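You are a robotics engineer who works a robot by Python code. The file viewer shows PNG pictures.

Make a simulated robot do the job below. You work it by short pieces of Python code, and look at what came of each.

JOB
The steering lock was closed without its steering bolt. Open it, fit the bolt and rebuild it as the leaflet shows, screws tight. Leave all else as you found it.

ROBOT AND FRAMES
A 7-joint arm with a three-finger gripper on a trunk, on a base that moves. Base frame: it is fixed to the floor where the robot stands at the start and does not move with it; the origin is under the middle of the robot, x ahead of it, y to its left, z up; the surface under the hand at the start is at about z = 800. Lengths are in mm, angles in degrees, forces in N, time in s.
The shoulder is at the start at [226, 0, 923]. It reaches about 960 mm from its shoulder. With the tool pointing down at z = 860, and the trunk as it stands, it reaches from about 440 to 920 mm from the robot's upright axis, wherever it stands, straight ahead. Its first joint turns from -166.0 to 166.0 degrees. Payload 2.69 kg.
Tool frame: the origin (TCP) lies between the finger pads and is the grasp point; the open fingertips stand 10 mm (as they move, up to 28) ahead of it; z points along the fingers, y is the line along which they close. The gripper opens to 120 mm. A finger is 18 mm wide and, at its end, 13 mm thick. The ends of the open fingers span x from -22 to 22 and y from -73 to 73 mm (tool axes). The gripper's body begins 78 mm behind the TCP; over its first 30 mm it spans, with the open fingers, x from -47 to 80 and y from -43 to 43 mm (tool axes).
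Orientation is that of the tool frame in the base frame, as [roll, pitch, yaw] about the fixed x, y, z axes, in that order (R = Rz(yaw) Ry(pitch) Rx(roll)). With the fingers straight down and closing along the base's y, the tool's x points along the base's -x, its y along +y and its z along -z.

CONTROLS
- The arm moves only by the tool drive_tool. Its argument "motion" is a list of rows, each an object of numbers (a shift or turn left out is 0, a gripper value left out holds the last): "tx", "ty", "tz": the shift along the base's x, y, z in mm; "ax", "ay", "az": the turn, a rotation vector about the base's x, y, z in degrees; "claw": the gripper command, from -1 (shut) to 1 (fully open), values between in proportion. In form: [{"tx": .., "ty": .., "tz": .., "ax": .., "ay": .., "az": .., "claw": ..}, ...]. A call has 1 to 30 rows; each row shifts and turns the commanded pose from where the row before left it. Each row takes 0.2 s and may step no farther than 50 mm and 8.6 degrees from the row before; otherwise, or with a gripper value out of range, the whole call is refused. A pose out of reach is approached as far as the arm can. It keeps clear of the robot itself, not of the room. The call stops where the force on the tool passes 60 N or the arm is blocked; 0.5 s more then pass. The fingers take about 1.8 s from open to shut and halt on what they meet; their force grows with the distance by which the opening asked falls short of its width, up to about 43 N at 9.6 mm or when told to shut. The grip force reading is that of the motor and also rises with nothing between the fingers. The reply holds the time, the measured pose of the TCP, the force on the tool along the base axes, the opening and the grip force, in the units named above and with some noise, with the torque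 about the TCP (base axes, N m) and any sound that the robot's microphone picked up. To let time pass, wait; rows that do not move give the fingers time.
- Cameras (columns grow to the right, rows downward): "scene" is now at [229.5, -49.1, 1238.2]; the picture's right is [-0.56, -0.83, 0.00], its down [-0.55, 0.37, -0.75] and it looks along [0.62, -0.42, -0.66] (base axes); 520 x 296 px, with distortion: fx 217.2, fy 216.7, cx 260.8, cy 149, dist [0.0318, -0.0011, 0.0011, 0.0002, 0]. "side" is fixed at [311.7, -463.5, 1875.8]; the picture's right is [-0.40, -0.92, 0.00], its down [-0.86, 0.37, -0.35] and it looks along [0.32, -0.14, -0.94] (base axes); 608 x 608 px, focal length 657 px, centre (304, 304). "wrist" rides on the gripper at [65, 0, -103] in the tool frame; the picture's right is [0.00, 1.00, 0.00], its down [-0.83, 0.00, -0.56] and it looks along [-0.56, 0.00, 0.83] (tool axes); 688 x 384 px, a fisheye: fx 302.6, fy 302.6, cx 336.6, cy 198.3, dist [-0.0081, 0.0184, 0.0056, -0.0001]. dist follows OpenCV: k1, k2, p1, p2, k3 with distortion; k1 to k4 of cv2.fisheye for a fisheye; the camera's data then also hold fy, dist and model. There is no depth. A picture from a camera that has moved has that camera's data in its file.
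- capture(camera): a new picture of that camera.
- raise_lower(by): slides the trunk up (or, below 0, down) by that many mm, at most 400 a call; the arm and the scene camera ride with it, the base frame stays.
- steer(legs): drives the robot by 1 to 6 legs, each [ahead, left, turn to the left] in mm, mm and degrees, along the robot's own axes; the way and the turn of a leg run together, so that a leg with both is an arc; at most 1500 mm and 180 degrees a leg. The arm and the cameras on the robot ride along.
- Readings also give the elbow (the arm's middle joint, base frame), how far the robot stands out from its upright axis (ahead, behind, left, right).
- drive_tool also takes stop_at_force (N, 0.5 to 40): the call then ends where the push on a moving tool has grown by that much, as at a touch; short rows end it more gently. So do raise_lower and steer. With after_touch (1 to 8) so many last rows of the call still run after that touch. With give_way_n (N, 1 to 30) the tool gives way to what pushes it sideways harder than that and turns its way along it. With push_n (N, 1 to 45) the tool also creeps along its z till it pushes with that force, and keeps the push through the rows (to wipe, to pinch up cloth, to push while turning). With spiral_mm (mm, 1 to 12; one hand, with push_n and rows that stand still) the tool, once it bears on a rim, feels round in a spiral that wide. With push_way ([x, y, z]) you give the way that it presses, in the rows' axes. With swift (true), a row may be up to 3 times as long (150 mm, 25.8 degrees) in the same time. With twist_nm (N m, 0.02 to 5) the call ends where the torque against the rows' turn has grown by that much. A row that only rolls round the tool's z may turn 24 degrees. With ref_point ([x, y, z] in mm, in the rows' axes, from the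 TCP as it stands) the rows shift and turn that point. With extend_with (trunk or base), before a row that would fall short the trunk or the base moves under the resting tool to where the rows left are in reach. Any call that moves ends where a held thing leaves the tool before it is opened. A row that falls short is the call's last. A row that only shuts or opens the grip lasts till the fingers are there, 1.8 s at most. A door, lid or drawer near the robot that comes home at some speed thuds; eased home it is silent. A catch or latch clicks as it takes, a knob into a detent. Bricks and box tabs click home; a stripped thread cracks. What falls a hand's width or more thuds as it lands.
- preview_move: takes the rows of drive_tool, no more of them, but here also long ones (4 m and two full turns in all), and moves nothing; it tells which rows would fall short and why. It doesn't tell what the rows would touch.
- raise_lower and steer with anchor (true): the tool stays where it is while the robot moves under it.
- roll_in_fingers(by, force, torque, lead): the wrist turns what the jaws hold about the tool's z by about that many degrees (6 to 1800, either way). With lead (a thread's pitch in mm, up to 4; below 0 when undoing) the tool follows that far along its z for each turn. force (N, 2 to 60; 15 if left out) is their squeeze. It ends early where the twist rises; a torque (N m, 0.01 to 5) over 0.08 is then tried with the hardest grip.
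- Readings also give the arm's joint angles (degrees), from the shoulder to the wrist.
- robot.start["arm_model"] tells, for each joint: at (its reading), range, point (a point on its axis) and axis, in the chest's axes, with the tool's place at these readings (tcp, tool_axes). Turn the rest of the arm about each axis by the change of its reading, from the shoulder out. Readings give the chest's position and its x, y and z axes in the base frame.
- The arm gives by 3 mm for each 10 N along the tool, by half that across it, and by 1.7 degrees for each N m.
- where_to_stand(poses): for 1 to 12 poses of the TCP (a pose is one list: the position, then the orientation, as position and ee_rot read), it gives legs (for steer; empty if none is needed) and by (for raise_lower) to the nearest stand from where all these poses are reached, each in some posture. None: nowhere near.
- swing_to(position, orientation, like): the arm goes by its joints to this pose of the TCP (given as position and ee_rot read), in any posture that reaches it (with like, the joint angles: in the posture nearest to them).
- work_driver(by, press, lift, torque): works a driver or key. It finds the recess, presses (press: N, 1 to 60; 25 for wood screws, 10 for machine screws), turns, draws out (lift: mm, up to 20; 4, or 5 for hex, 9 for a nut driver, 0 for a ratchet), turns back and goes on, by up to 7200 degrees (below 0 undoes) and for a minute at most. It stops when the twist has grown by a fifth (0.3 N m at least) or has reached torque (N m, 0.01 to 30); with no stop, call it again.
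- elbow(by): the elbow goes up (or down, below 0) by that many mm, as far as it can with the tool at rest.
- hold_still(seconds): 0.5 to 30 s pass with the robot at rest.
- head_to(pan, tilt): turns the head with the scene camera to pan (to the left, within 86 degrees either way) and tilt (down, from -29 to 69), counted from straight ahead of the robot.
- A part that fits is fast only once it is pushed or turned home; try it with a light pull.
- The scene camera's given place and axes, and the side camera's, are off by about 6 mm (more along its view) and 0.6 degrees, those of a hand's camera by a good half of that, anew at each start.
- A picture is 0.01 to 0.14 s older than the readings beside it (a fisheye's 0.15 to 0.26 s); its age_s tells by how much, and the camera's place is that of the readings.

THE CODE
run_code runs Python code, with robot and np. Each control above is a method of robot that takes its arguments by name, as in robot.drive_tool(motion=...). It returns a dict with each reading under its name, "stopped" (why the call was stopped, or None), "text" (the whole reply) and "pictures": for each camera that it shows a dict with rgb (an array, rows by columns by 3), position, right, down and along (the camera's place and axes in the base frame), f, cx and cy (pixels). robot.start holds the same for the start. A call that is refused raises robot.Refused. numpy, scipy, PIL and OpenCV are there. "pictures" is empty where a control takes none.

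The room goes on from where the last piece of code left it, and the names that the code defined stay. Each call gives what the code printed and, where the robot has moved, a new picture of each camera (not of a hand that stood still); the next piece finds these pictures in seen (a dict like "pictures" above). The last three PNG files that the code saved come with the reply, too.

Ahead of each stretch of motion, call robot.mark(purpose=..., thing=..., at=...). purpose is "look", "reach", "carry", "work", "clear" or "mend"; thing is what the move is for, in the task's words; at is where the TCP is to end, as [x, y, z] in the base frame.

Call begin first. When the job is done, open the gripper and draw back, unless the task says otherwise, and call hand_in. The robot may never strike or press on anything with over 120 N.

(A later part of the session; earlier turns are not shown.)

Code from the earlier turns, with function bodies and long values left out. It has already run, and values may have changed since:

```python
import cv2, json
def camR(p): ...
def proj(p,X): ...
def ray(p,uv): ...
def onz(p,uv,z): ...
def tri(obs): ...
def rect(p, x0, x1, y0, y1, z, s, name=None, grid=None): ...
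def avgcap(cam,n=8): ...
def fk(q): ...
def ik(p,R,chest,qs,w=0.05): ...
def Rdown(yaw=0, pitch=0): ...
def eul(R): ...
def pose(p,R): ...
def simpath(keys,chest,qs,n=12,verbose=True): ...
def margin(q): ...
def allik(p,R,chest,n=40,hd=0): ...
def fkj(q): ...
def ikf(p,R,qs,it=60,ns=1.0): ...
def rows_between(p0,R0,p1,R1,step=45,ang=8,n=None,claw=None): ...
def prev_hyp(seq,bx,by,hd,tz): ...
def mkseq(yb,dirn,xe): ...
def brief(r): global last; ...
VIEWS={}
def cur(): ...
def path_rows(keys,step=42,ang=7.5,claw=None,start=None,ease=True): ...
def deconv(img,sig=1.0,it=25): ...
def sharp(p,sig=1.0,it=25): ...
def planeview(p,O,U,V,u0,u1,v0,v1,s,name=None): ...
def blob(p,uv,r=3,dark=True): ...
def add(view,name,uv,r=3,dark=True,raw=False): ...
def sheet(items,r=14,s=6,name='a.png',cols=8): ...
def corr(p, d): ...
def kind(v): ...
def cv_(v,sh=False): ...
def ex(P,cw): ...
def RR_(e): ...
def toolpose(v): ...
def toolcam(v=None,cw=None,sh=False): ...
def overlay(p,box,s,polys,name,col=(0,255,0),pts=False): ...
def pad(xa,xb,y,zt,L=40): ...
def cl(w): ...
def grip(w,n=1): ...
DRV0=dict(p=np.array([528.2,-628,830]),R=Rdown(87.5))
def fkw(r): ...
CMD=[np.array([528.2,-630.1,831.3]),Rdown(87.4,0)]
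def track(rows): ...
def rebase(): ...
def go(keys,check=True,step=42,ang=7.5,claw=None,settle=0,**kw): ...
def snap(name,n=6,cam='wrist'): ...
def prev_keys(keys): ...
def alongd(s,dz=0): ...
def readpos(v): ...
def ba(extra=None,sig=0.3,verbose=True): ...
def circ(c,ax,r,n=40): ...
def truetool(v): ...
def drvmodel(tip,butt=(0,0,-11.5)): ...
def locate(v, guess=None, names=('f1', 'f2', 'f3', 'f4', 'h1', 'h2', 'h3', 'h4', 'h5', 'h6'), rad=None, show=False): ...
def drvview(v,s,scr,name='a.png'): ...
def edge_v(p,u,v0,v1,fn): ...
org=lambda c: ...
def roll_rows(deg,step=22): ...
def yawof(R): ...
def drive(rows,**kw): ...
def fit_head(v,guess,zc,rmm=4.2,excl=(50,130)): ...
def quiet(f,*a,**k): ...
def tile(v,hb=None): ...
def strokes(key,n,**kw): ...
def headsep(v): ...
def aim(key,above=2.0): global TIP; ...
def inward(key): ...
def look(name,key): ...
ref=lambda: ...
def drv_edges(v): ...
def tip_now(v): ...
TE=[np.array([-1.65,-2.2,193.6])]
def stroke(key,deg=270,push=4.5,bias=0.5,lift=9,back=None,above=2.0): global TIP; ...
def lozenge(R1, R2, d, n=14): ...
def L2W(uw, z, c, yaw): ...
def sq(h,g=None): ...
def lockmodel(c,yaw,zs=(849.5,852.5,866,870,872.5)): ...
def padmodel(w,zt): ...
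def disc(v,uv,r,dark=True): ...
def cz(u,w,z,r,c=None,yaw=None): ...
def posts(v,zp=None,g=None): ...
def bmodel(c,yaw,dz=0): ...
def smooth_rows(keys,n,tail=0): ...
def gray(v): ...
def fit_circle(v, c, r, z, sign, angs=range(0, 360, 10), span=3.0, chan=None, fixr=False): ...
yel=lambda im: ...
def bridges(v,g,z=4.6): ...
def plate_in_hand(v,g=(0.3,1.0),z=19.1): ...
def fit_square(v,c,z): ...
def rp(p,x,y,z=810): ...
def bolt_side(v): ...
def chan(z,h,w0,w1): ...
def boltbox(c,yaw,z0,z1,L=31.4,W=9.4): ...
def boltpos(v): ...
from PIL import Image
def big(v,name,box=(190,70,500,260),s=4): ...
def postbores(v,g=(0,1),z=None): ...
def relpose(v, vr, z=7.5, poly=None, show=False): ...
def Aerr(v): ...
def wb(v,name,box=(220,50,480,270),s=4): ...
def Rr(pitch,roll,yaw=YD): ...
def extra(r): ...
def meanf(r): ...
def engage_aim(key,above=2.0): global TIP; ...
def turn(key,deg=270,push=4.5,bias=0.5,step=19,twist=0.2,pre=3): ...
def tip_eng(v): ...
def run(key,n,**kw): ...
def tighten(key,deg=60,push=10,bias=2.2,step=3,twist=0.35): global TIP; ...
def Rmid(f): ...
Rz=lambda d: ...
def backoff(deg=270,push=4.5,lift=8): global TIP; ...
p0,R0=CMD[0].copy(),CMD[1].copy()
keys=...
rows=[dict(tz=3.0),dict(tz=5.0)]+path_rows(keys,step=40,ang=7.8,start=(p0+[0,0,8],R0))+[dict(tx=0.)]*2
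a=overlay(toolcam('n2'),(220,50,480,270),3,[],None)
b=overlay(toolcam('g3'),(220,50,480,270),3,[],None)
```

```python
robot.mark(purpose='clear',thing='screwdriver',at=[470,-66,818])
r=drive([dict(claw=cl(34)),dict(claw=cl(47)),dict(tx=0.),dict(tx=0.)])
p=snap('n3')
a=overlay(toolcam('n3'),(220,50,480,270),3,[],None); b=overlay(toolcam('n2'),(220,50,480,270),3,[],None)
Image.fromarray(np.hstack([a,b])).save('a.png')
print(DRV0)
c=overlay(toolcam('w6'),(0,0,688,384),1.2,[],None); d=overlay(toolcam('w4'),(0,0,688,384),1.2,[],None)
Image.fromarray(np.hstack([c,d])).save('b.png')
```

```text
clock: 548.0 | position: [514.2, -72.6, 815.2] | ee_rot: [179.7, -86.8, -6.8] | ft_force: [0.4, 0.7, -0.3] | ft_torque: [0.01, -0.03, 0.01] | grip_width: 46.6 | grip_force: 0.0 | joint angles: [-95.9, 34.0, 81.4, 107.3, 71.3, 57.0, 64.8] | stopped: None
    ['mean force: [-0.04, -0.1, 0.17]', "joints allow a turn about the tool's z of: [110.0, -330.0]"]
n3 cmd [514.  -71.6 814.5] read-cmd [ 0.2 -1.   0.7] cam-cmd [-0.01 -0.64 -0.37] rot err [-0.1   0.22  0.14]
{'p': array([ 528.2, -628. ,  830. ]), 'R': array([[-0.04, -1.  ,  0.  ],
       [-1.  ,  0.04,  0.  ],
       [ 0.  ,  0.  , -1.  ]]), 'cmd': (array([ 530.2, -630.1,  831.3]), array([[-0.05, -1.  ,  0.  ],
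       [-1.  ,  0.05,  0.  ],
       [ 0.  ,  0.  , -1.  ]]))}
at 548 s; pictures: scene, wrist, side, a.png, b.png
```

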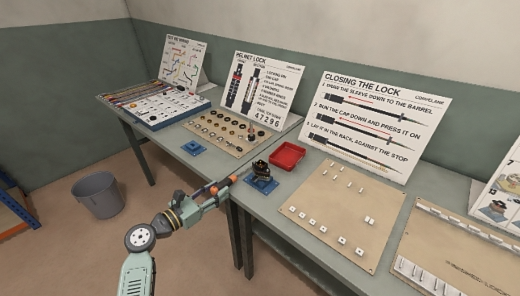

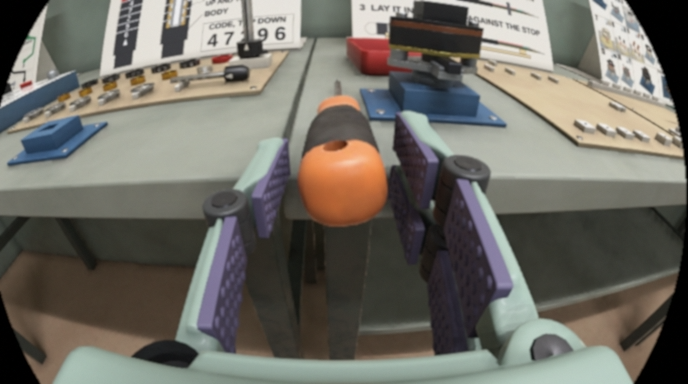

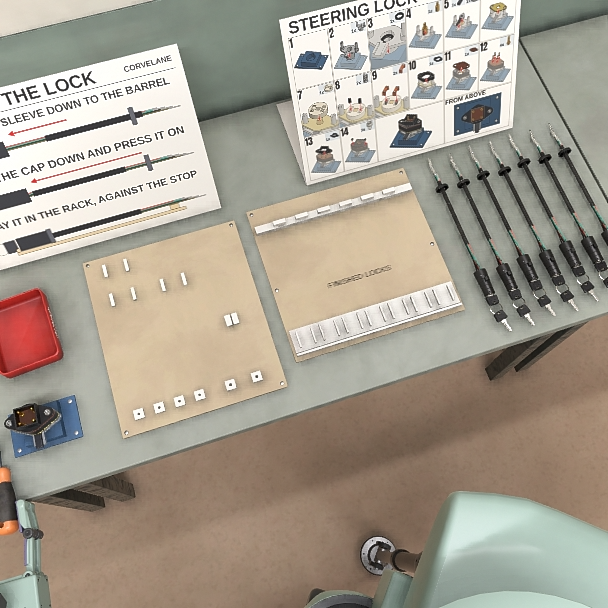

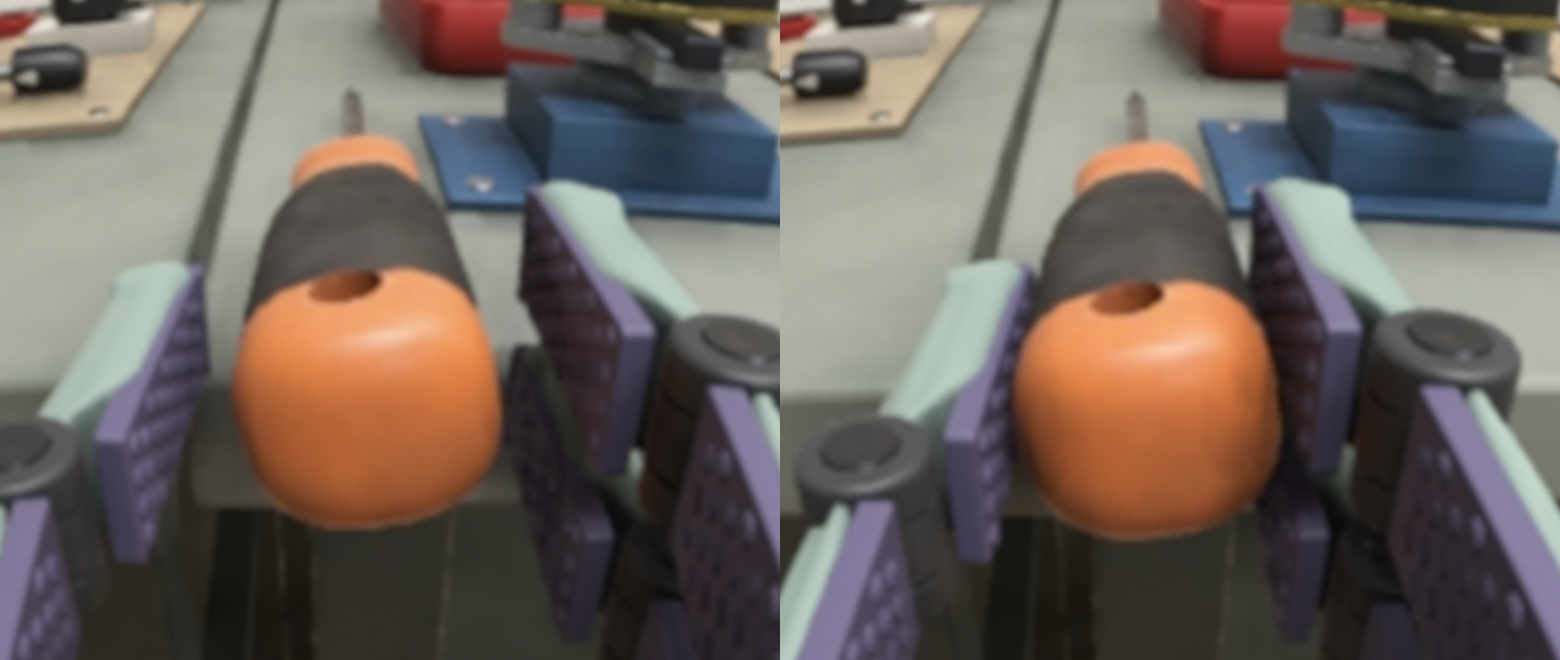

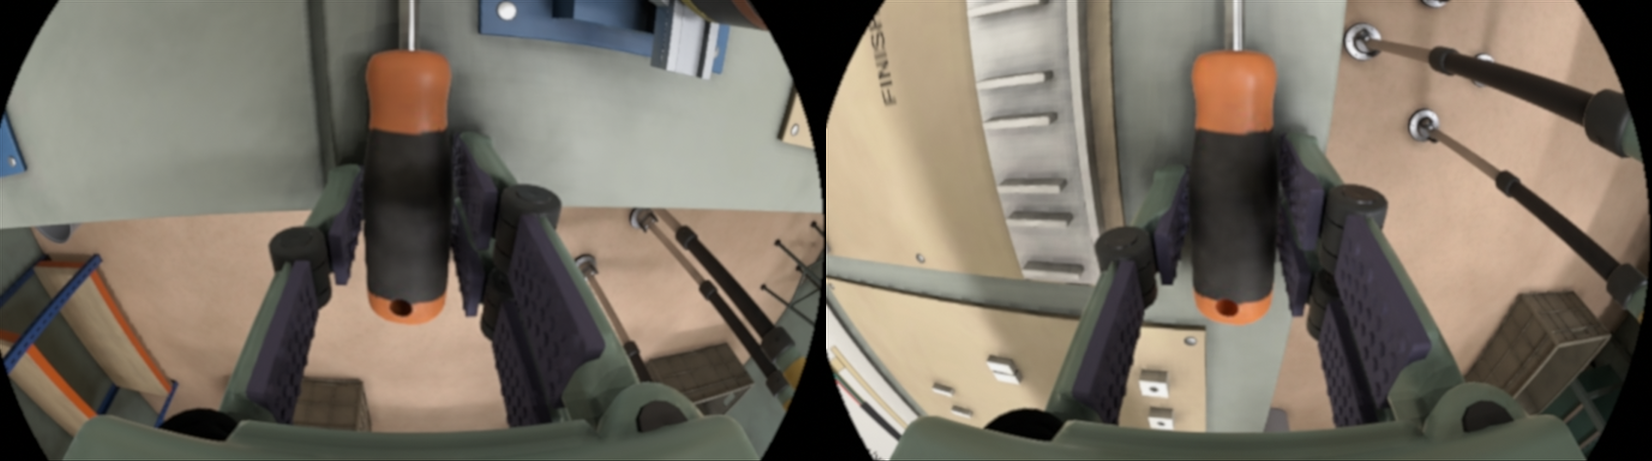

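```python
robot.mark(purpose='reach',thing='screwdriver',at=[550.7,-76.4,829.6])
keys=[((507,-70.7,834),Rdown(172.9,-84)),((511,-71.2,860),Rdown(173,-64)),((530,-73.7,870),Rdown(173,-34)),((547,-76,860),Rdown(173,-7)),((550.7,-76.4,836),Rdown(173,0))]
r=go(keys,step=25,claw=cl(56),settle=2)
p=snap('n4')
c=overlay(toolcam('n4'),(200,0,490,300),2.5,[],None); d=overlay(toolcam('w6'),(200,0,490,300),2.5,[],None)
Image.fromarray(np.hstack([c,d])).save('a.png')
```

```text
clock: 551.1 | position: [551.1, -78.0, 832.3] | ee_rot: [179.9, 0.3, -7.1] | ft_force: [-0.2, 0.3, 0.1] | ft_torque: [-0.02, -0.01, -0.01] | grip_width: 55.5 | grip_force: 0.1 | joint angles: [-51.5, 94.5, 88.9, 95.2, 85.2, 91.0, 6.7] | stopped: None
    ['mean force: [0.06, 0.24, -0.51]', "joints allow a turn about the tool's z of: [160.0, -180.0]"]
n4 cmd [550.7 -76.4 836. ] read-cmd [ 0.4 -1.6 -3.7] cam-cmd [-1.12 -2.13 -3.58] rot err [-0.07  0.24 -0.12]
at 551 s; pictures: scene, wrist, side, a.png
```

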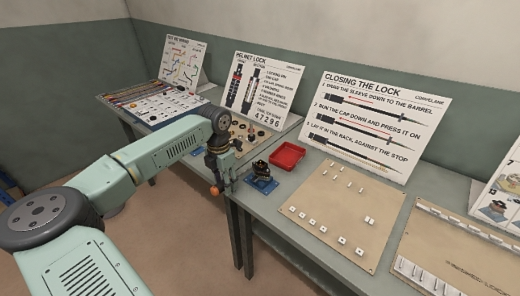

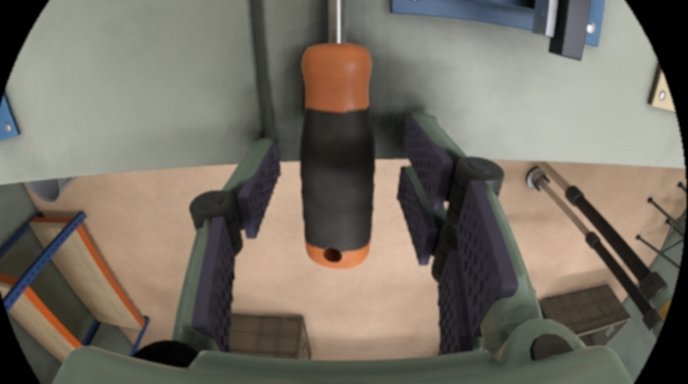

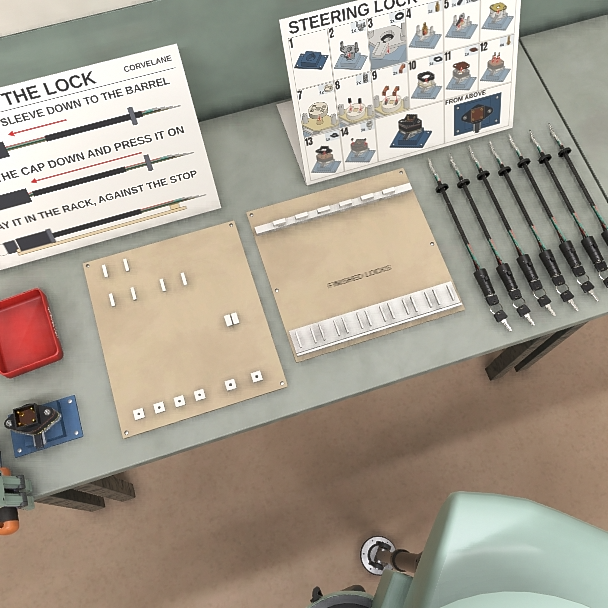

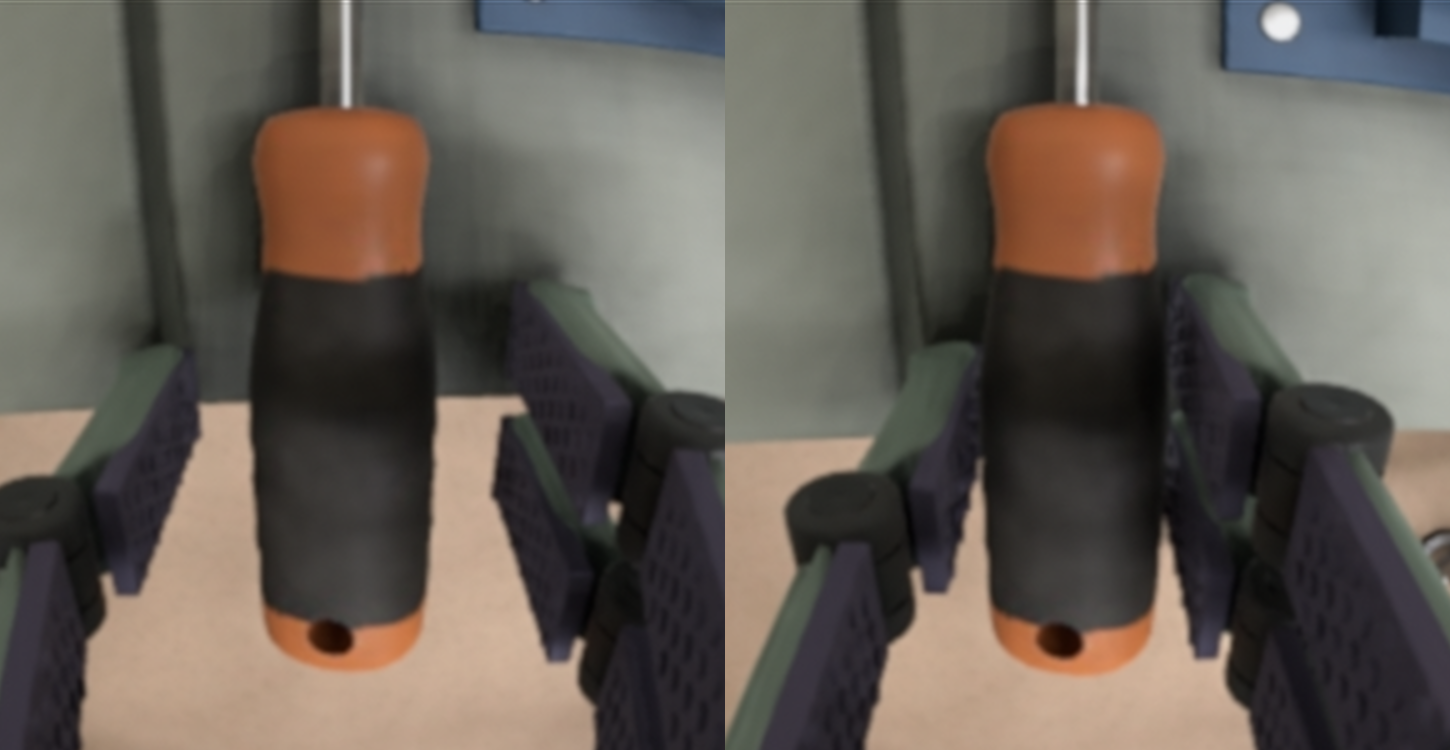

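```python
r=drive([dict(ty=0.8,tz=-2.2,claw=cl(44)),dict(tx=0.),dict(claw=cl(33)),dict(claw=-1.0),dict(tx=0.)])
assert 30<r['grip_width']<38
pD,RD=DRV0['cmd']; p0,R0=CMD[0].copy(),CMD[1].copy()
robot.mark(purpose='carry',thing='screwdriver back to its place',at=[530,-629.5,829.6])
keys=[(p0+[0,0,55],R0),((548,-110,948),Rdown(170)),((542,-330,960),Rdown(132)),((532,-570,915),Rdown(92)),((530.2,-627,872),RD),((530.2,-630.1,842),RD)]
r=go(keys,step=42,settle=2)
p=snap('n5')
c=overlay(toolcam('n5'),(100,0,590,300),1.5,[],None); d=overlay(toolcam('w4'),(100,0,590,300),1.5,[],None)
Image.fromarray(np.hstack([c,d])).save('a.png')
```

```text
clock: 553.0 | position: [550.1, -77.9, 831.0] | ee_rot: [180.0, 0.2, -7.1] | ft_force: [-0.1, 0.3, 0.9] | ft_torque: [-0.01, -0.01, 0.03] | grip_width: 33.8 | grip_force: 38.9 | joint angles: [-51.8, 94.4, 89.1, 95.5, 85.6, 90.6, 6.7] | stopped: None
    ['mean force: [-0.06, 0.1, -0.2]', "joints allow a turn about the tool's z of: [160.0, -180.0]"]
clock: 556.9 | position: [531.2, -632.2, 841.1] | ee_rot: [-180.0, 0.2, -92.7] | ft_force: [0.2, 0.2, -0.5] | ft_torque: [0.04, 0.01, 0.02] | grip_width: 33.8 | grip_force: 38.7 | joint angles: [4.2, 102.0, 88.4, 127.3, 79.5, 84.2, 4.9] | stopped: None
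    ['mean force: [0.65, 0.06, -1.18]', "joints allow a turn about the tool's z of: [160.0, -180.0]"]
n5 cmd [ 530.2 -630.1  842. ] read-cmd [ 1.  -2.1 -0.9] cam-cmd [ 0.25 -1.75 -1.55] rot err [ 0.17 -0.16 -0.09]
at 557 s; pictures: scene, wrist, side, a.png
```

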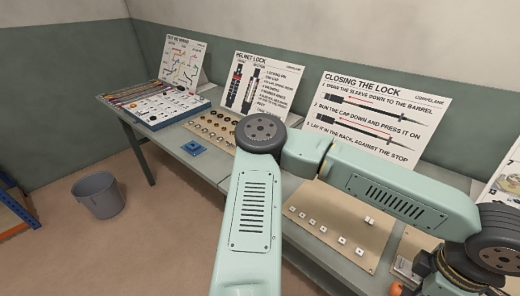

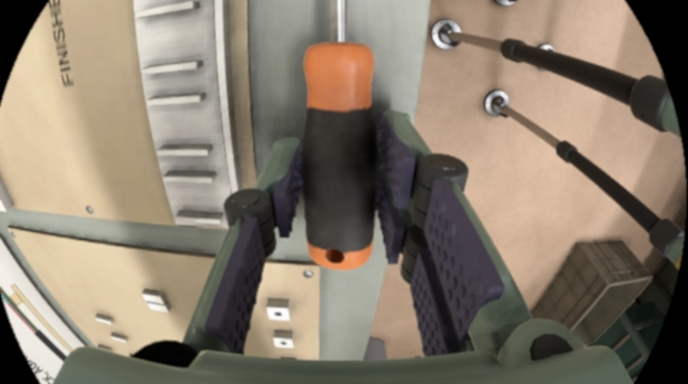

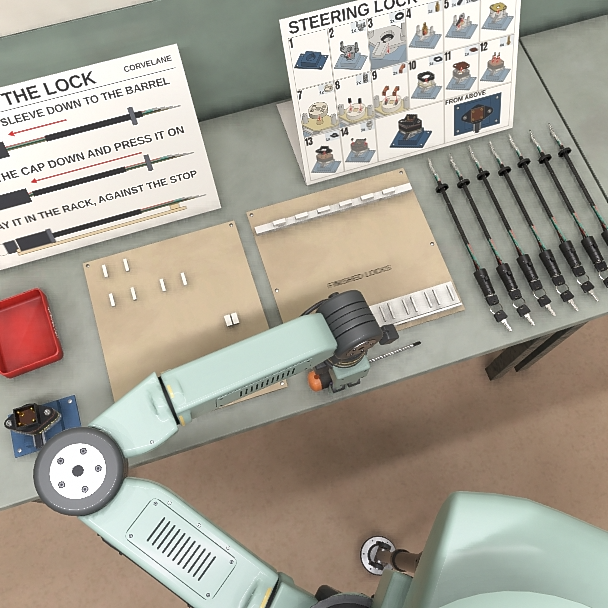

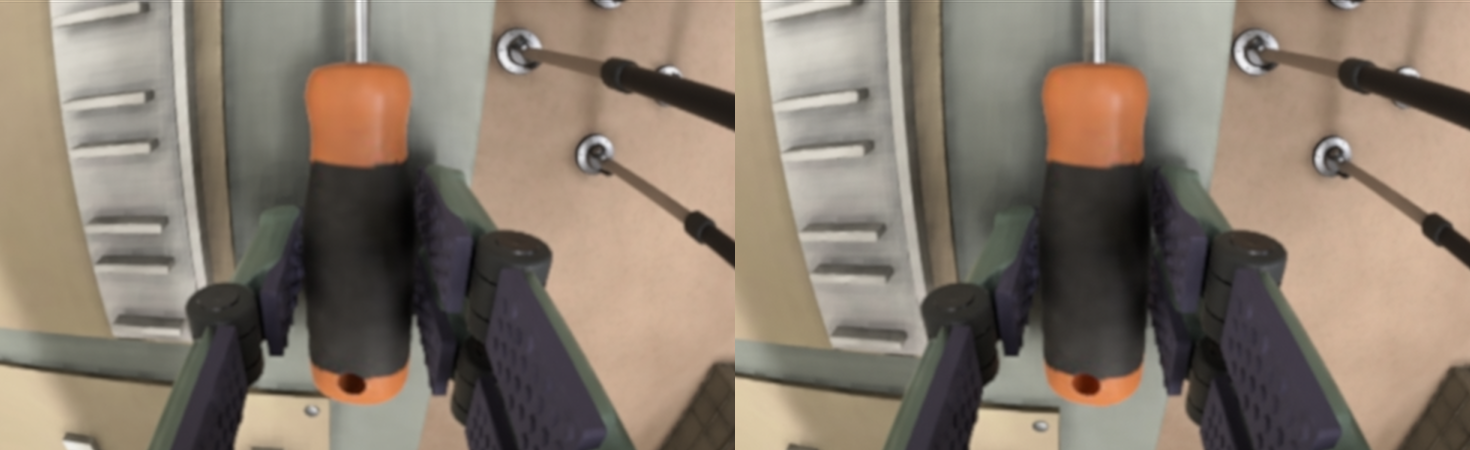

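```python
r=drive([dict(tx=-0.4,ty=1.0,tz=-4),dict(ty=0.7,tz=-3),dict(tz=-2)]+[dict(tz=-1.0)]*5,stop_at_force=2.5)
print(r['position'])
if r['position'][2]<831.8:
    robot.mark(purpose='clear',thing='screwdriver',at=[520,-620,930])
    r=drive([dict(claw=cl(35)),dict(claw=cl(54)),dict(tx=0.),dict(tx=0.)])
p=snap('n6')
c=overlay(toolcam('n6'),(100,0,590,300),1.5,[],None); d=overlay(toolcam('w4'),(100,0,590,300),1.5,[],None)
Image.fromarray(np.hstack([c,d])).save('a.png')
```

```text
clock: 558.4 | position: [530.7, -630.3, 831.3] | ee_rot: [180.0, 0.2, -92.6] | ft_force: [-0.3, 0.3, 0.6] | ft_torque: [-0.02, -0.02, -0.01] | grip_width: 33.8 | grip_force: 38.2 | joint angles: [4.0, 101.4, 89.8, 127.8, 80.9, 83.4, 4.7] | stopped: stopped in row 5: the force on the tool changed by as much as was asked; the commanded pose now lies on the row's line, as far along as the tool got
    ["joints allow a turn about the tool's z of: [160.0, -180.0]", "stopped in row 5: the force on the tool changed by as much as was asked; the commanded pose now lies on the row's line, as far along as the tool got"]
[530.7, -630.3, 831.3]
clock: 559.8 | position: [530.7, -630.3, 831.3] | ee_rot: [180.0, 0.2, -92.6] | ft_force: [-0.2, -0.2, 0.1] | ft_torque: [-0.05, -0.03, -0.03] | grip_width: 54.3 | grip_force: 0.0 | joint angles: [4.0, 101.4, 89.8, 127.8, 80.9, 83.4, 4.7] | stopped: None
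    ['mean force: [0.19, -0.01, -0.17]', "joints allow a turn about the tool's z of: [160.0, -180.0]"]
n6 cmd [ 529.8 -628.4  831.3] read-cmd [ 0.9 -1.9  0. ] cam-cmd [-0.14 -1.4  -0.69] rot err [ 0.13 -0.14 -0.04]
at 560 s; pictures: scene, wrist, side, a.png
```

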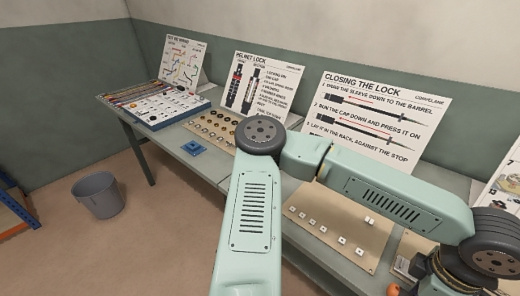

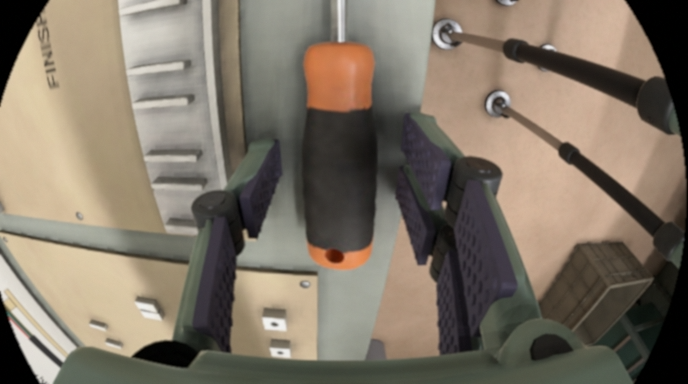

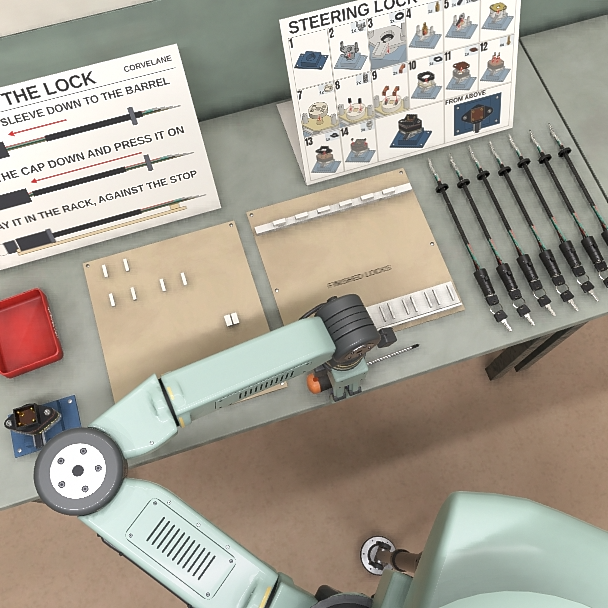

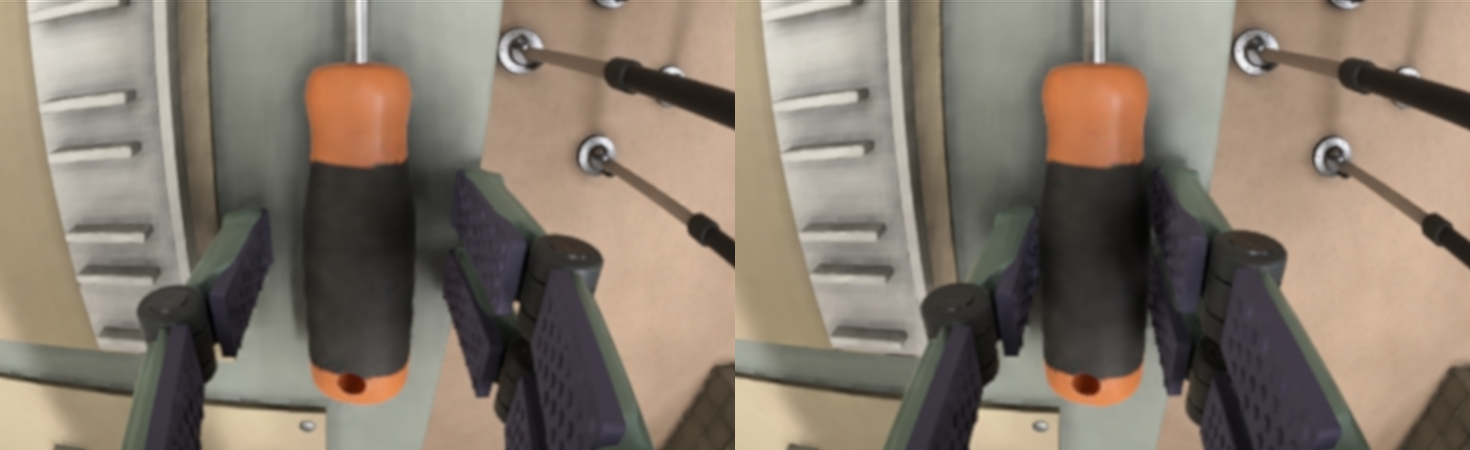

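```python
robot.mark(purpose='clear',thing='screwdriver',at=[520,-630,980])
rows=path_rows([((529.8,-629,875),RD),((520,-630,980),RD)],step=35,start=(CMD[0],CMD[1]))
for i,rw in enumerate(rows): rw['claw']=cl(54) if i<2 else 1.0
r=drive(rows+[dict(tx=0.)]*3)
snap('sf',10,'side')
print([ (k,VIEWS[k]['rgb'].shape) for k in ('s0','s1','s2')])
a=np.clip(VIEWS['s0']['rgb'],0,255).astype(np.uint8); b=np.clip(VIEWS['sf']['rgb'],0,255).astype(np.uint8)
Image.fromarray(np.hstack([a,b])).save('a.png')
c=overlay(cv_('s2',True),(0,385,90,470),8,[],None); d=overlay(cv_('sf',True),(0,385,90,470),8,[],None)
Image.fromarray(np.hstack([c,d])).save('b.png')
e=overlay(toolcam('n3',sh=True),(370,0,510,130),5,[],None); f=overlay(toolcam('w10',sh=True),(370,0,510,130),5,[],None)
Image.fromarray(np.hstack([f,e])).save('c.png')
```

```text
clock: 561.5 | position: [520.5, -628.6, 979.3] | ee_rot: [-179.7, 0.1, -92.9] | ft_force: [0.0, -0.5, 0.2] | ft_torque: [0.0, 0.0, 0.01] | grip_width: 119.8 | grip_force: 0.0 | joint angles: [1.9, 110.9, 70.7, 122.0, 62.4, 94.4, 7.6] | stopped: None
    ['mean force: [-0.16, -0.26, 0.17]', "joints allow a turn about the tool's z of: [170.0, -180.0]"]
[('s0', (608, 608, 3)), ('s1', (608, 608, 3)), ('s2', (608, 608, 3))]
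at 562 s; pictures: scene, wrist, side, a.png, b.png, c.png
```

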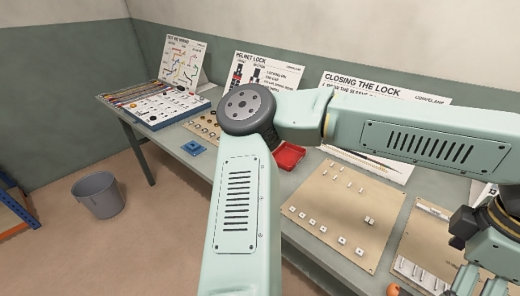

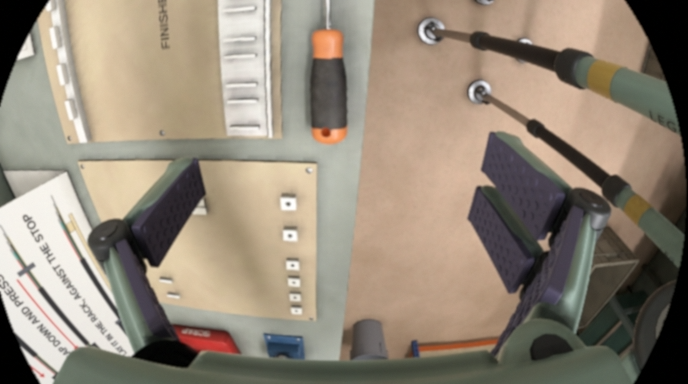

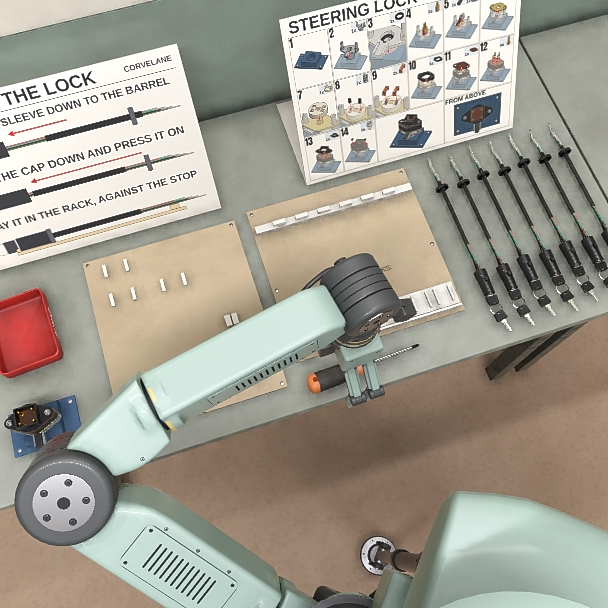

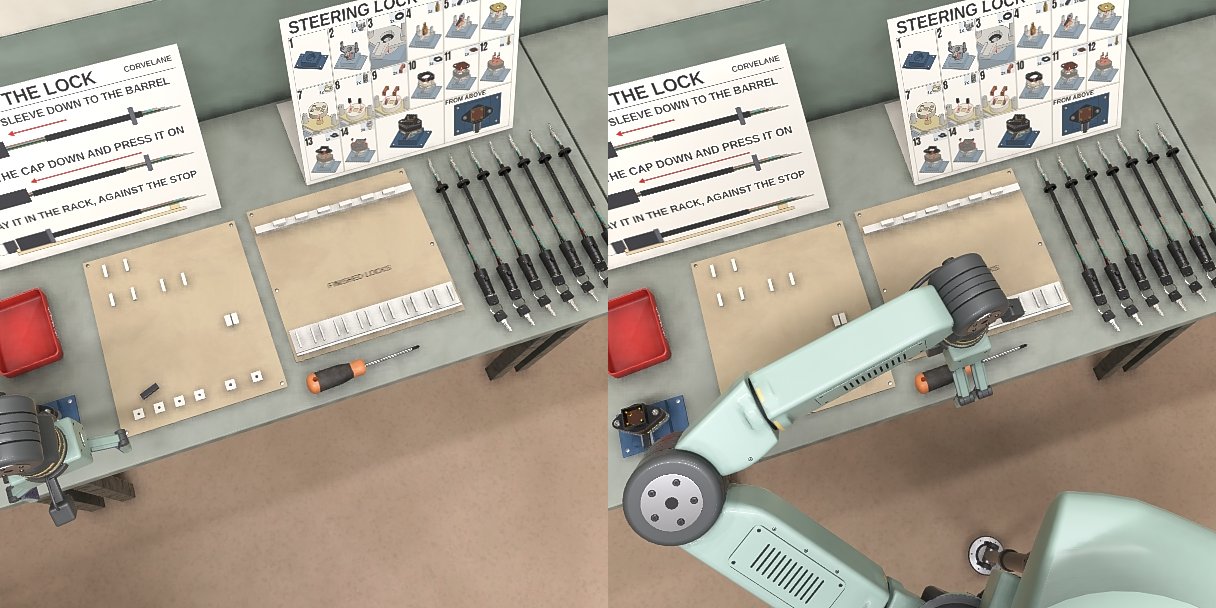

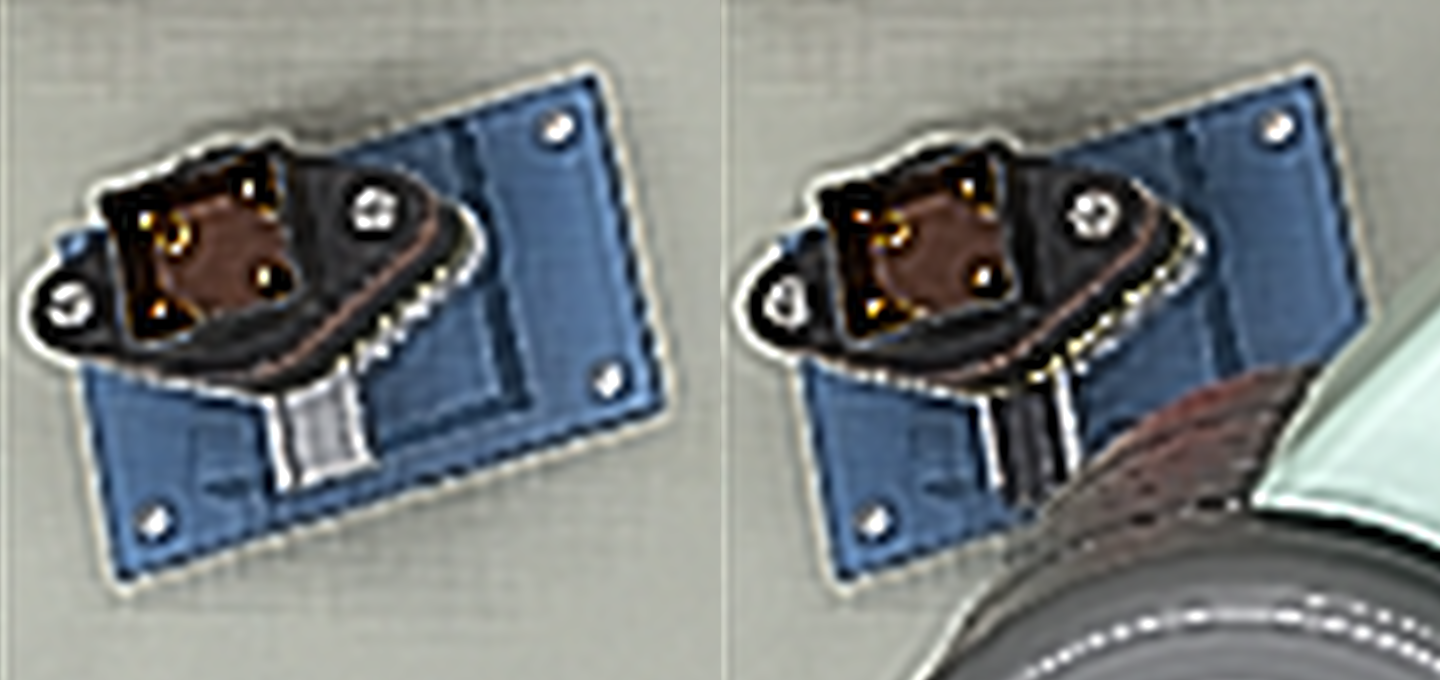

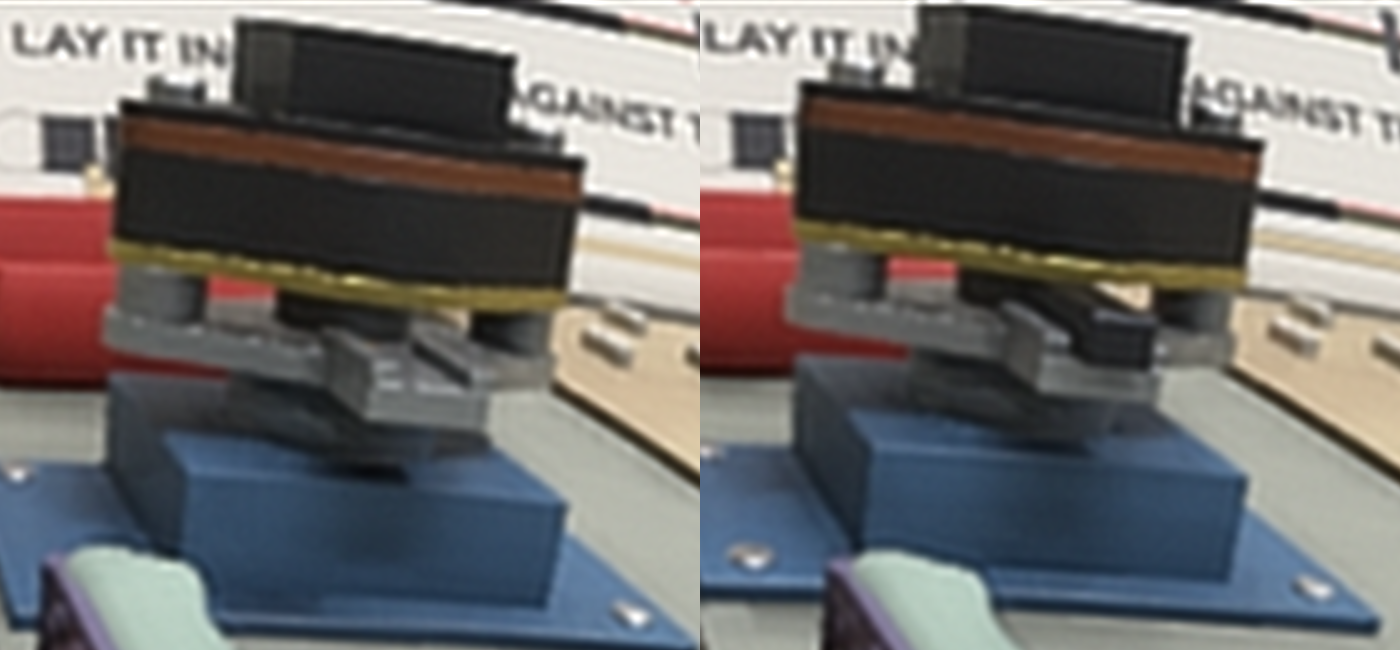

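```python
for v in ('n4','k33a','d8'):
    quiet(locate,v)
out=[]
for v in ('d8','e10','f8','k33a','n4'):
    q=cv_(v,True); c=np.array([600,-161.,846.0]); 
    g=np.arange(-30,30,0.15); X,Y=np.meshgrid(-g,-g); P=np.stack([c[0]+15+Y,c[1]+X,np.full(X.shape,846.0)],-1)
    uv=proj(q,P).astype(np.float32); im=cv2.remap(np.clip(q['rgb'],0,255).astype(np.uint8),uv[...,0],uv[...,1],cv2.INTER_CUBIC)
    yl=int((615+30-599.0)/0.15); cv2.line(im,(0,yl),(399,yl),(0,255,0),1); cv2.putText(im,v,(4,16),0,0.6,(255,255,0),1); out.append(im[:,60:340])
Image.fromarray(np.hstack(out)).save('a.png')
```

```text
at 562 s; pictures: a.png
```

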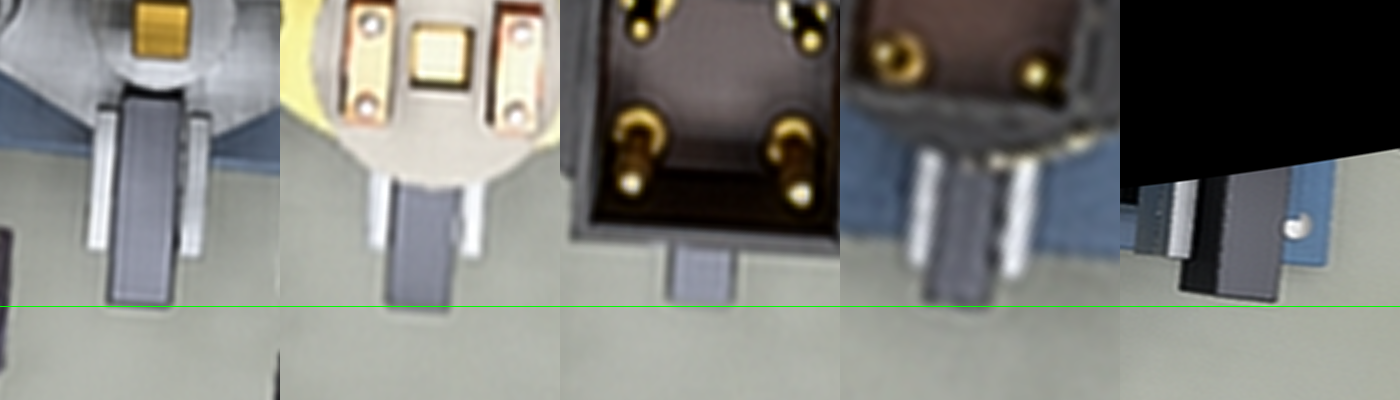

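Request:
hand_in()

```text
Handed in.
```

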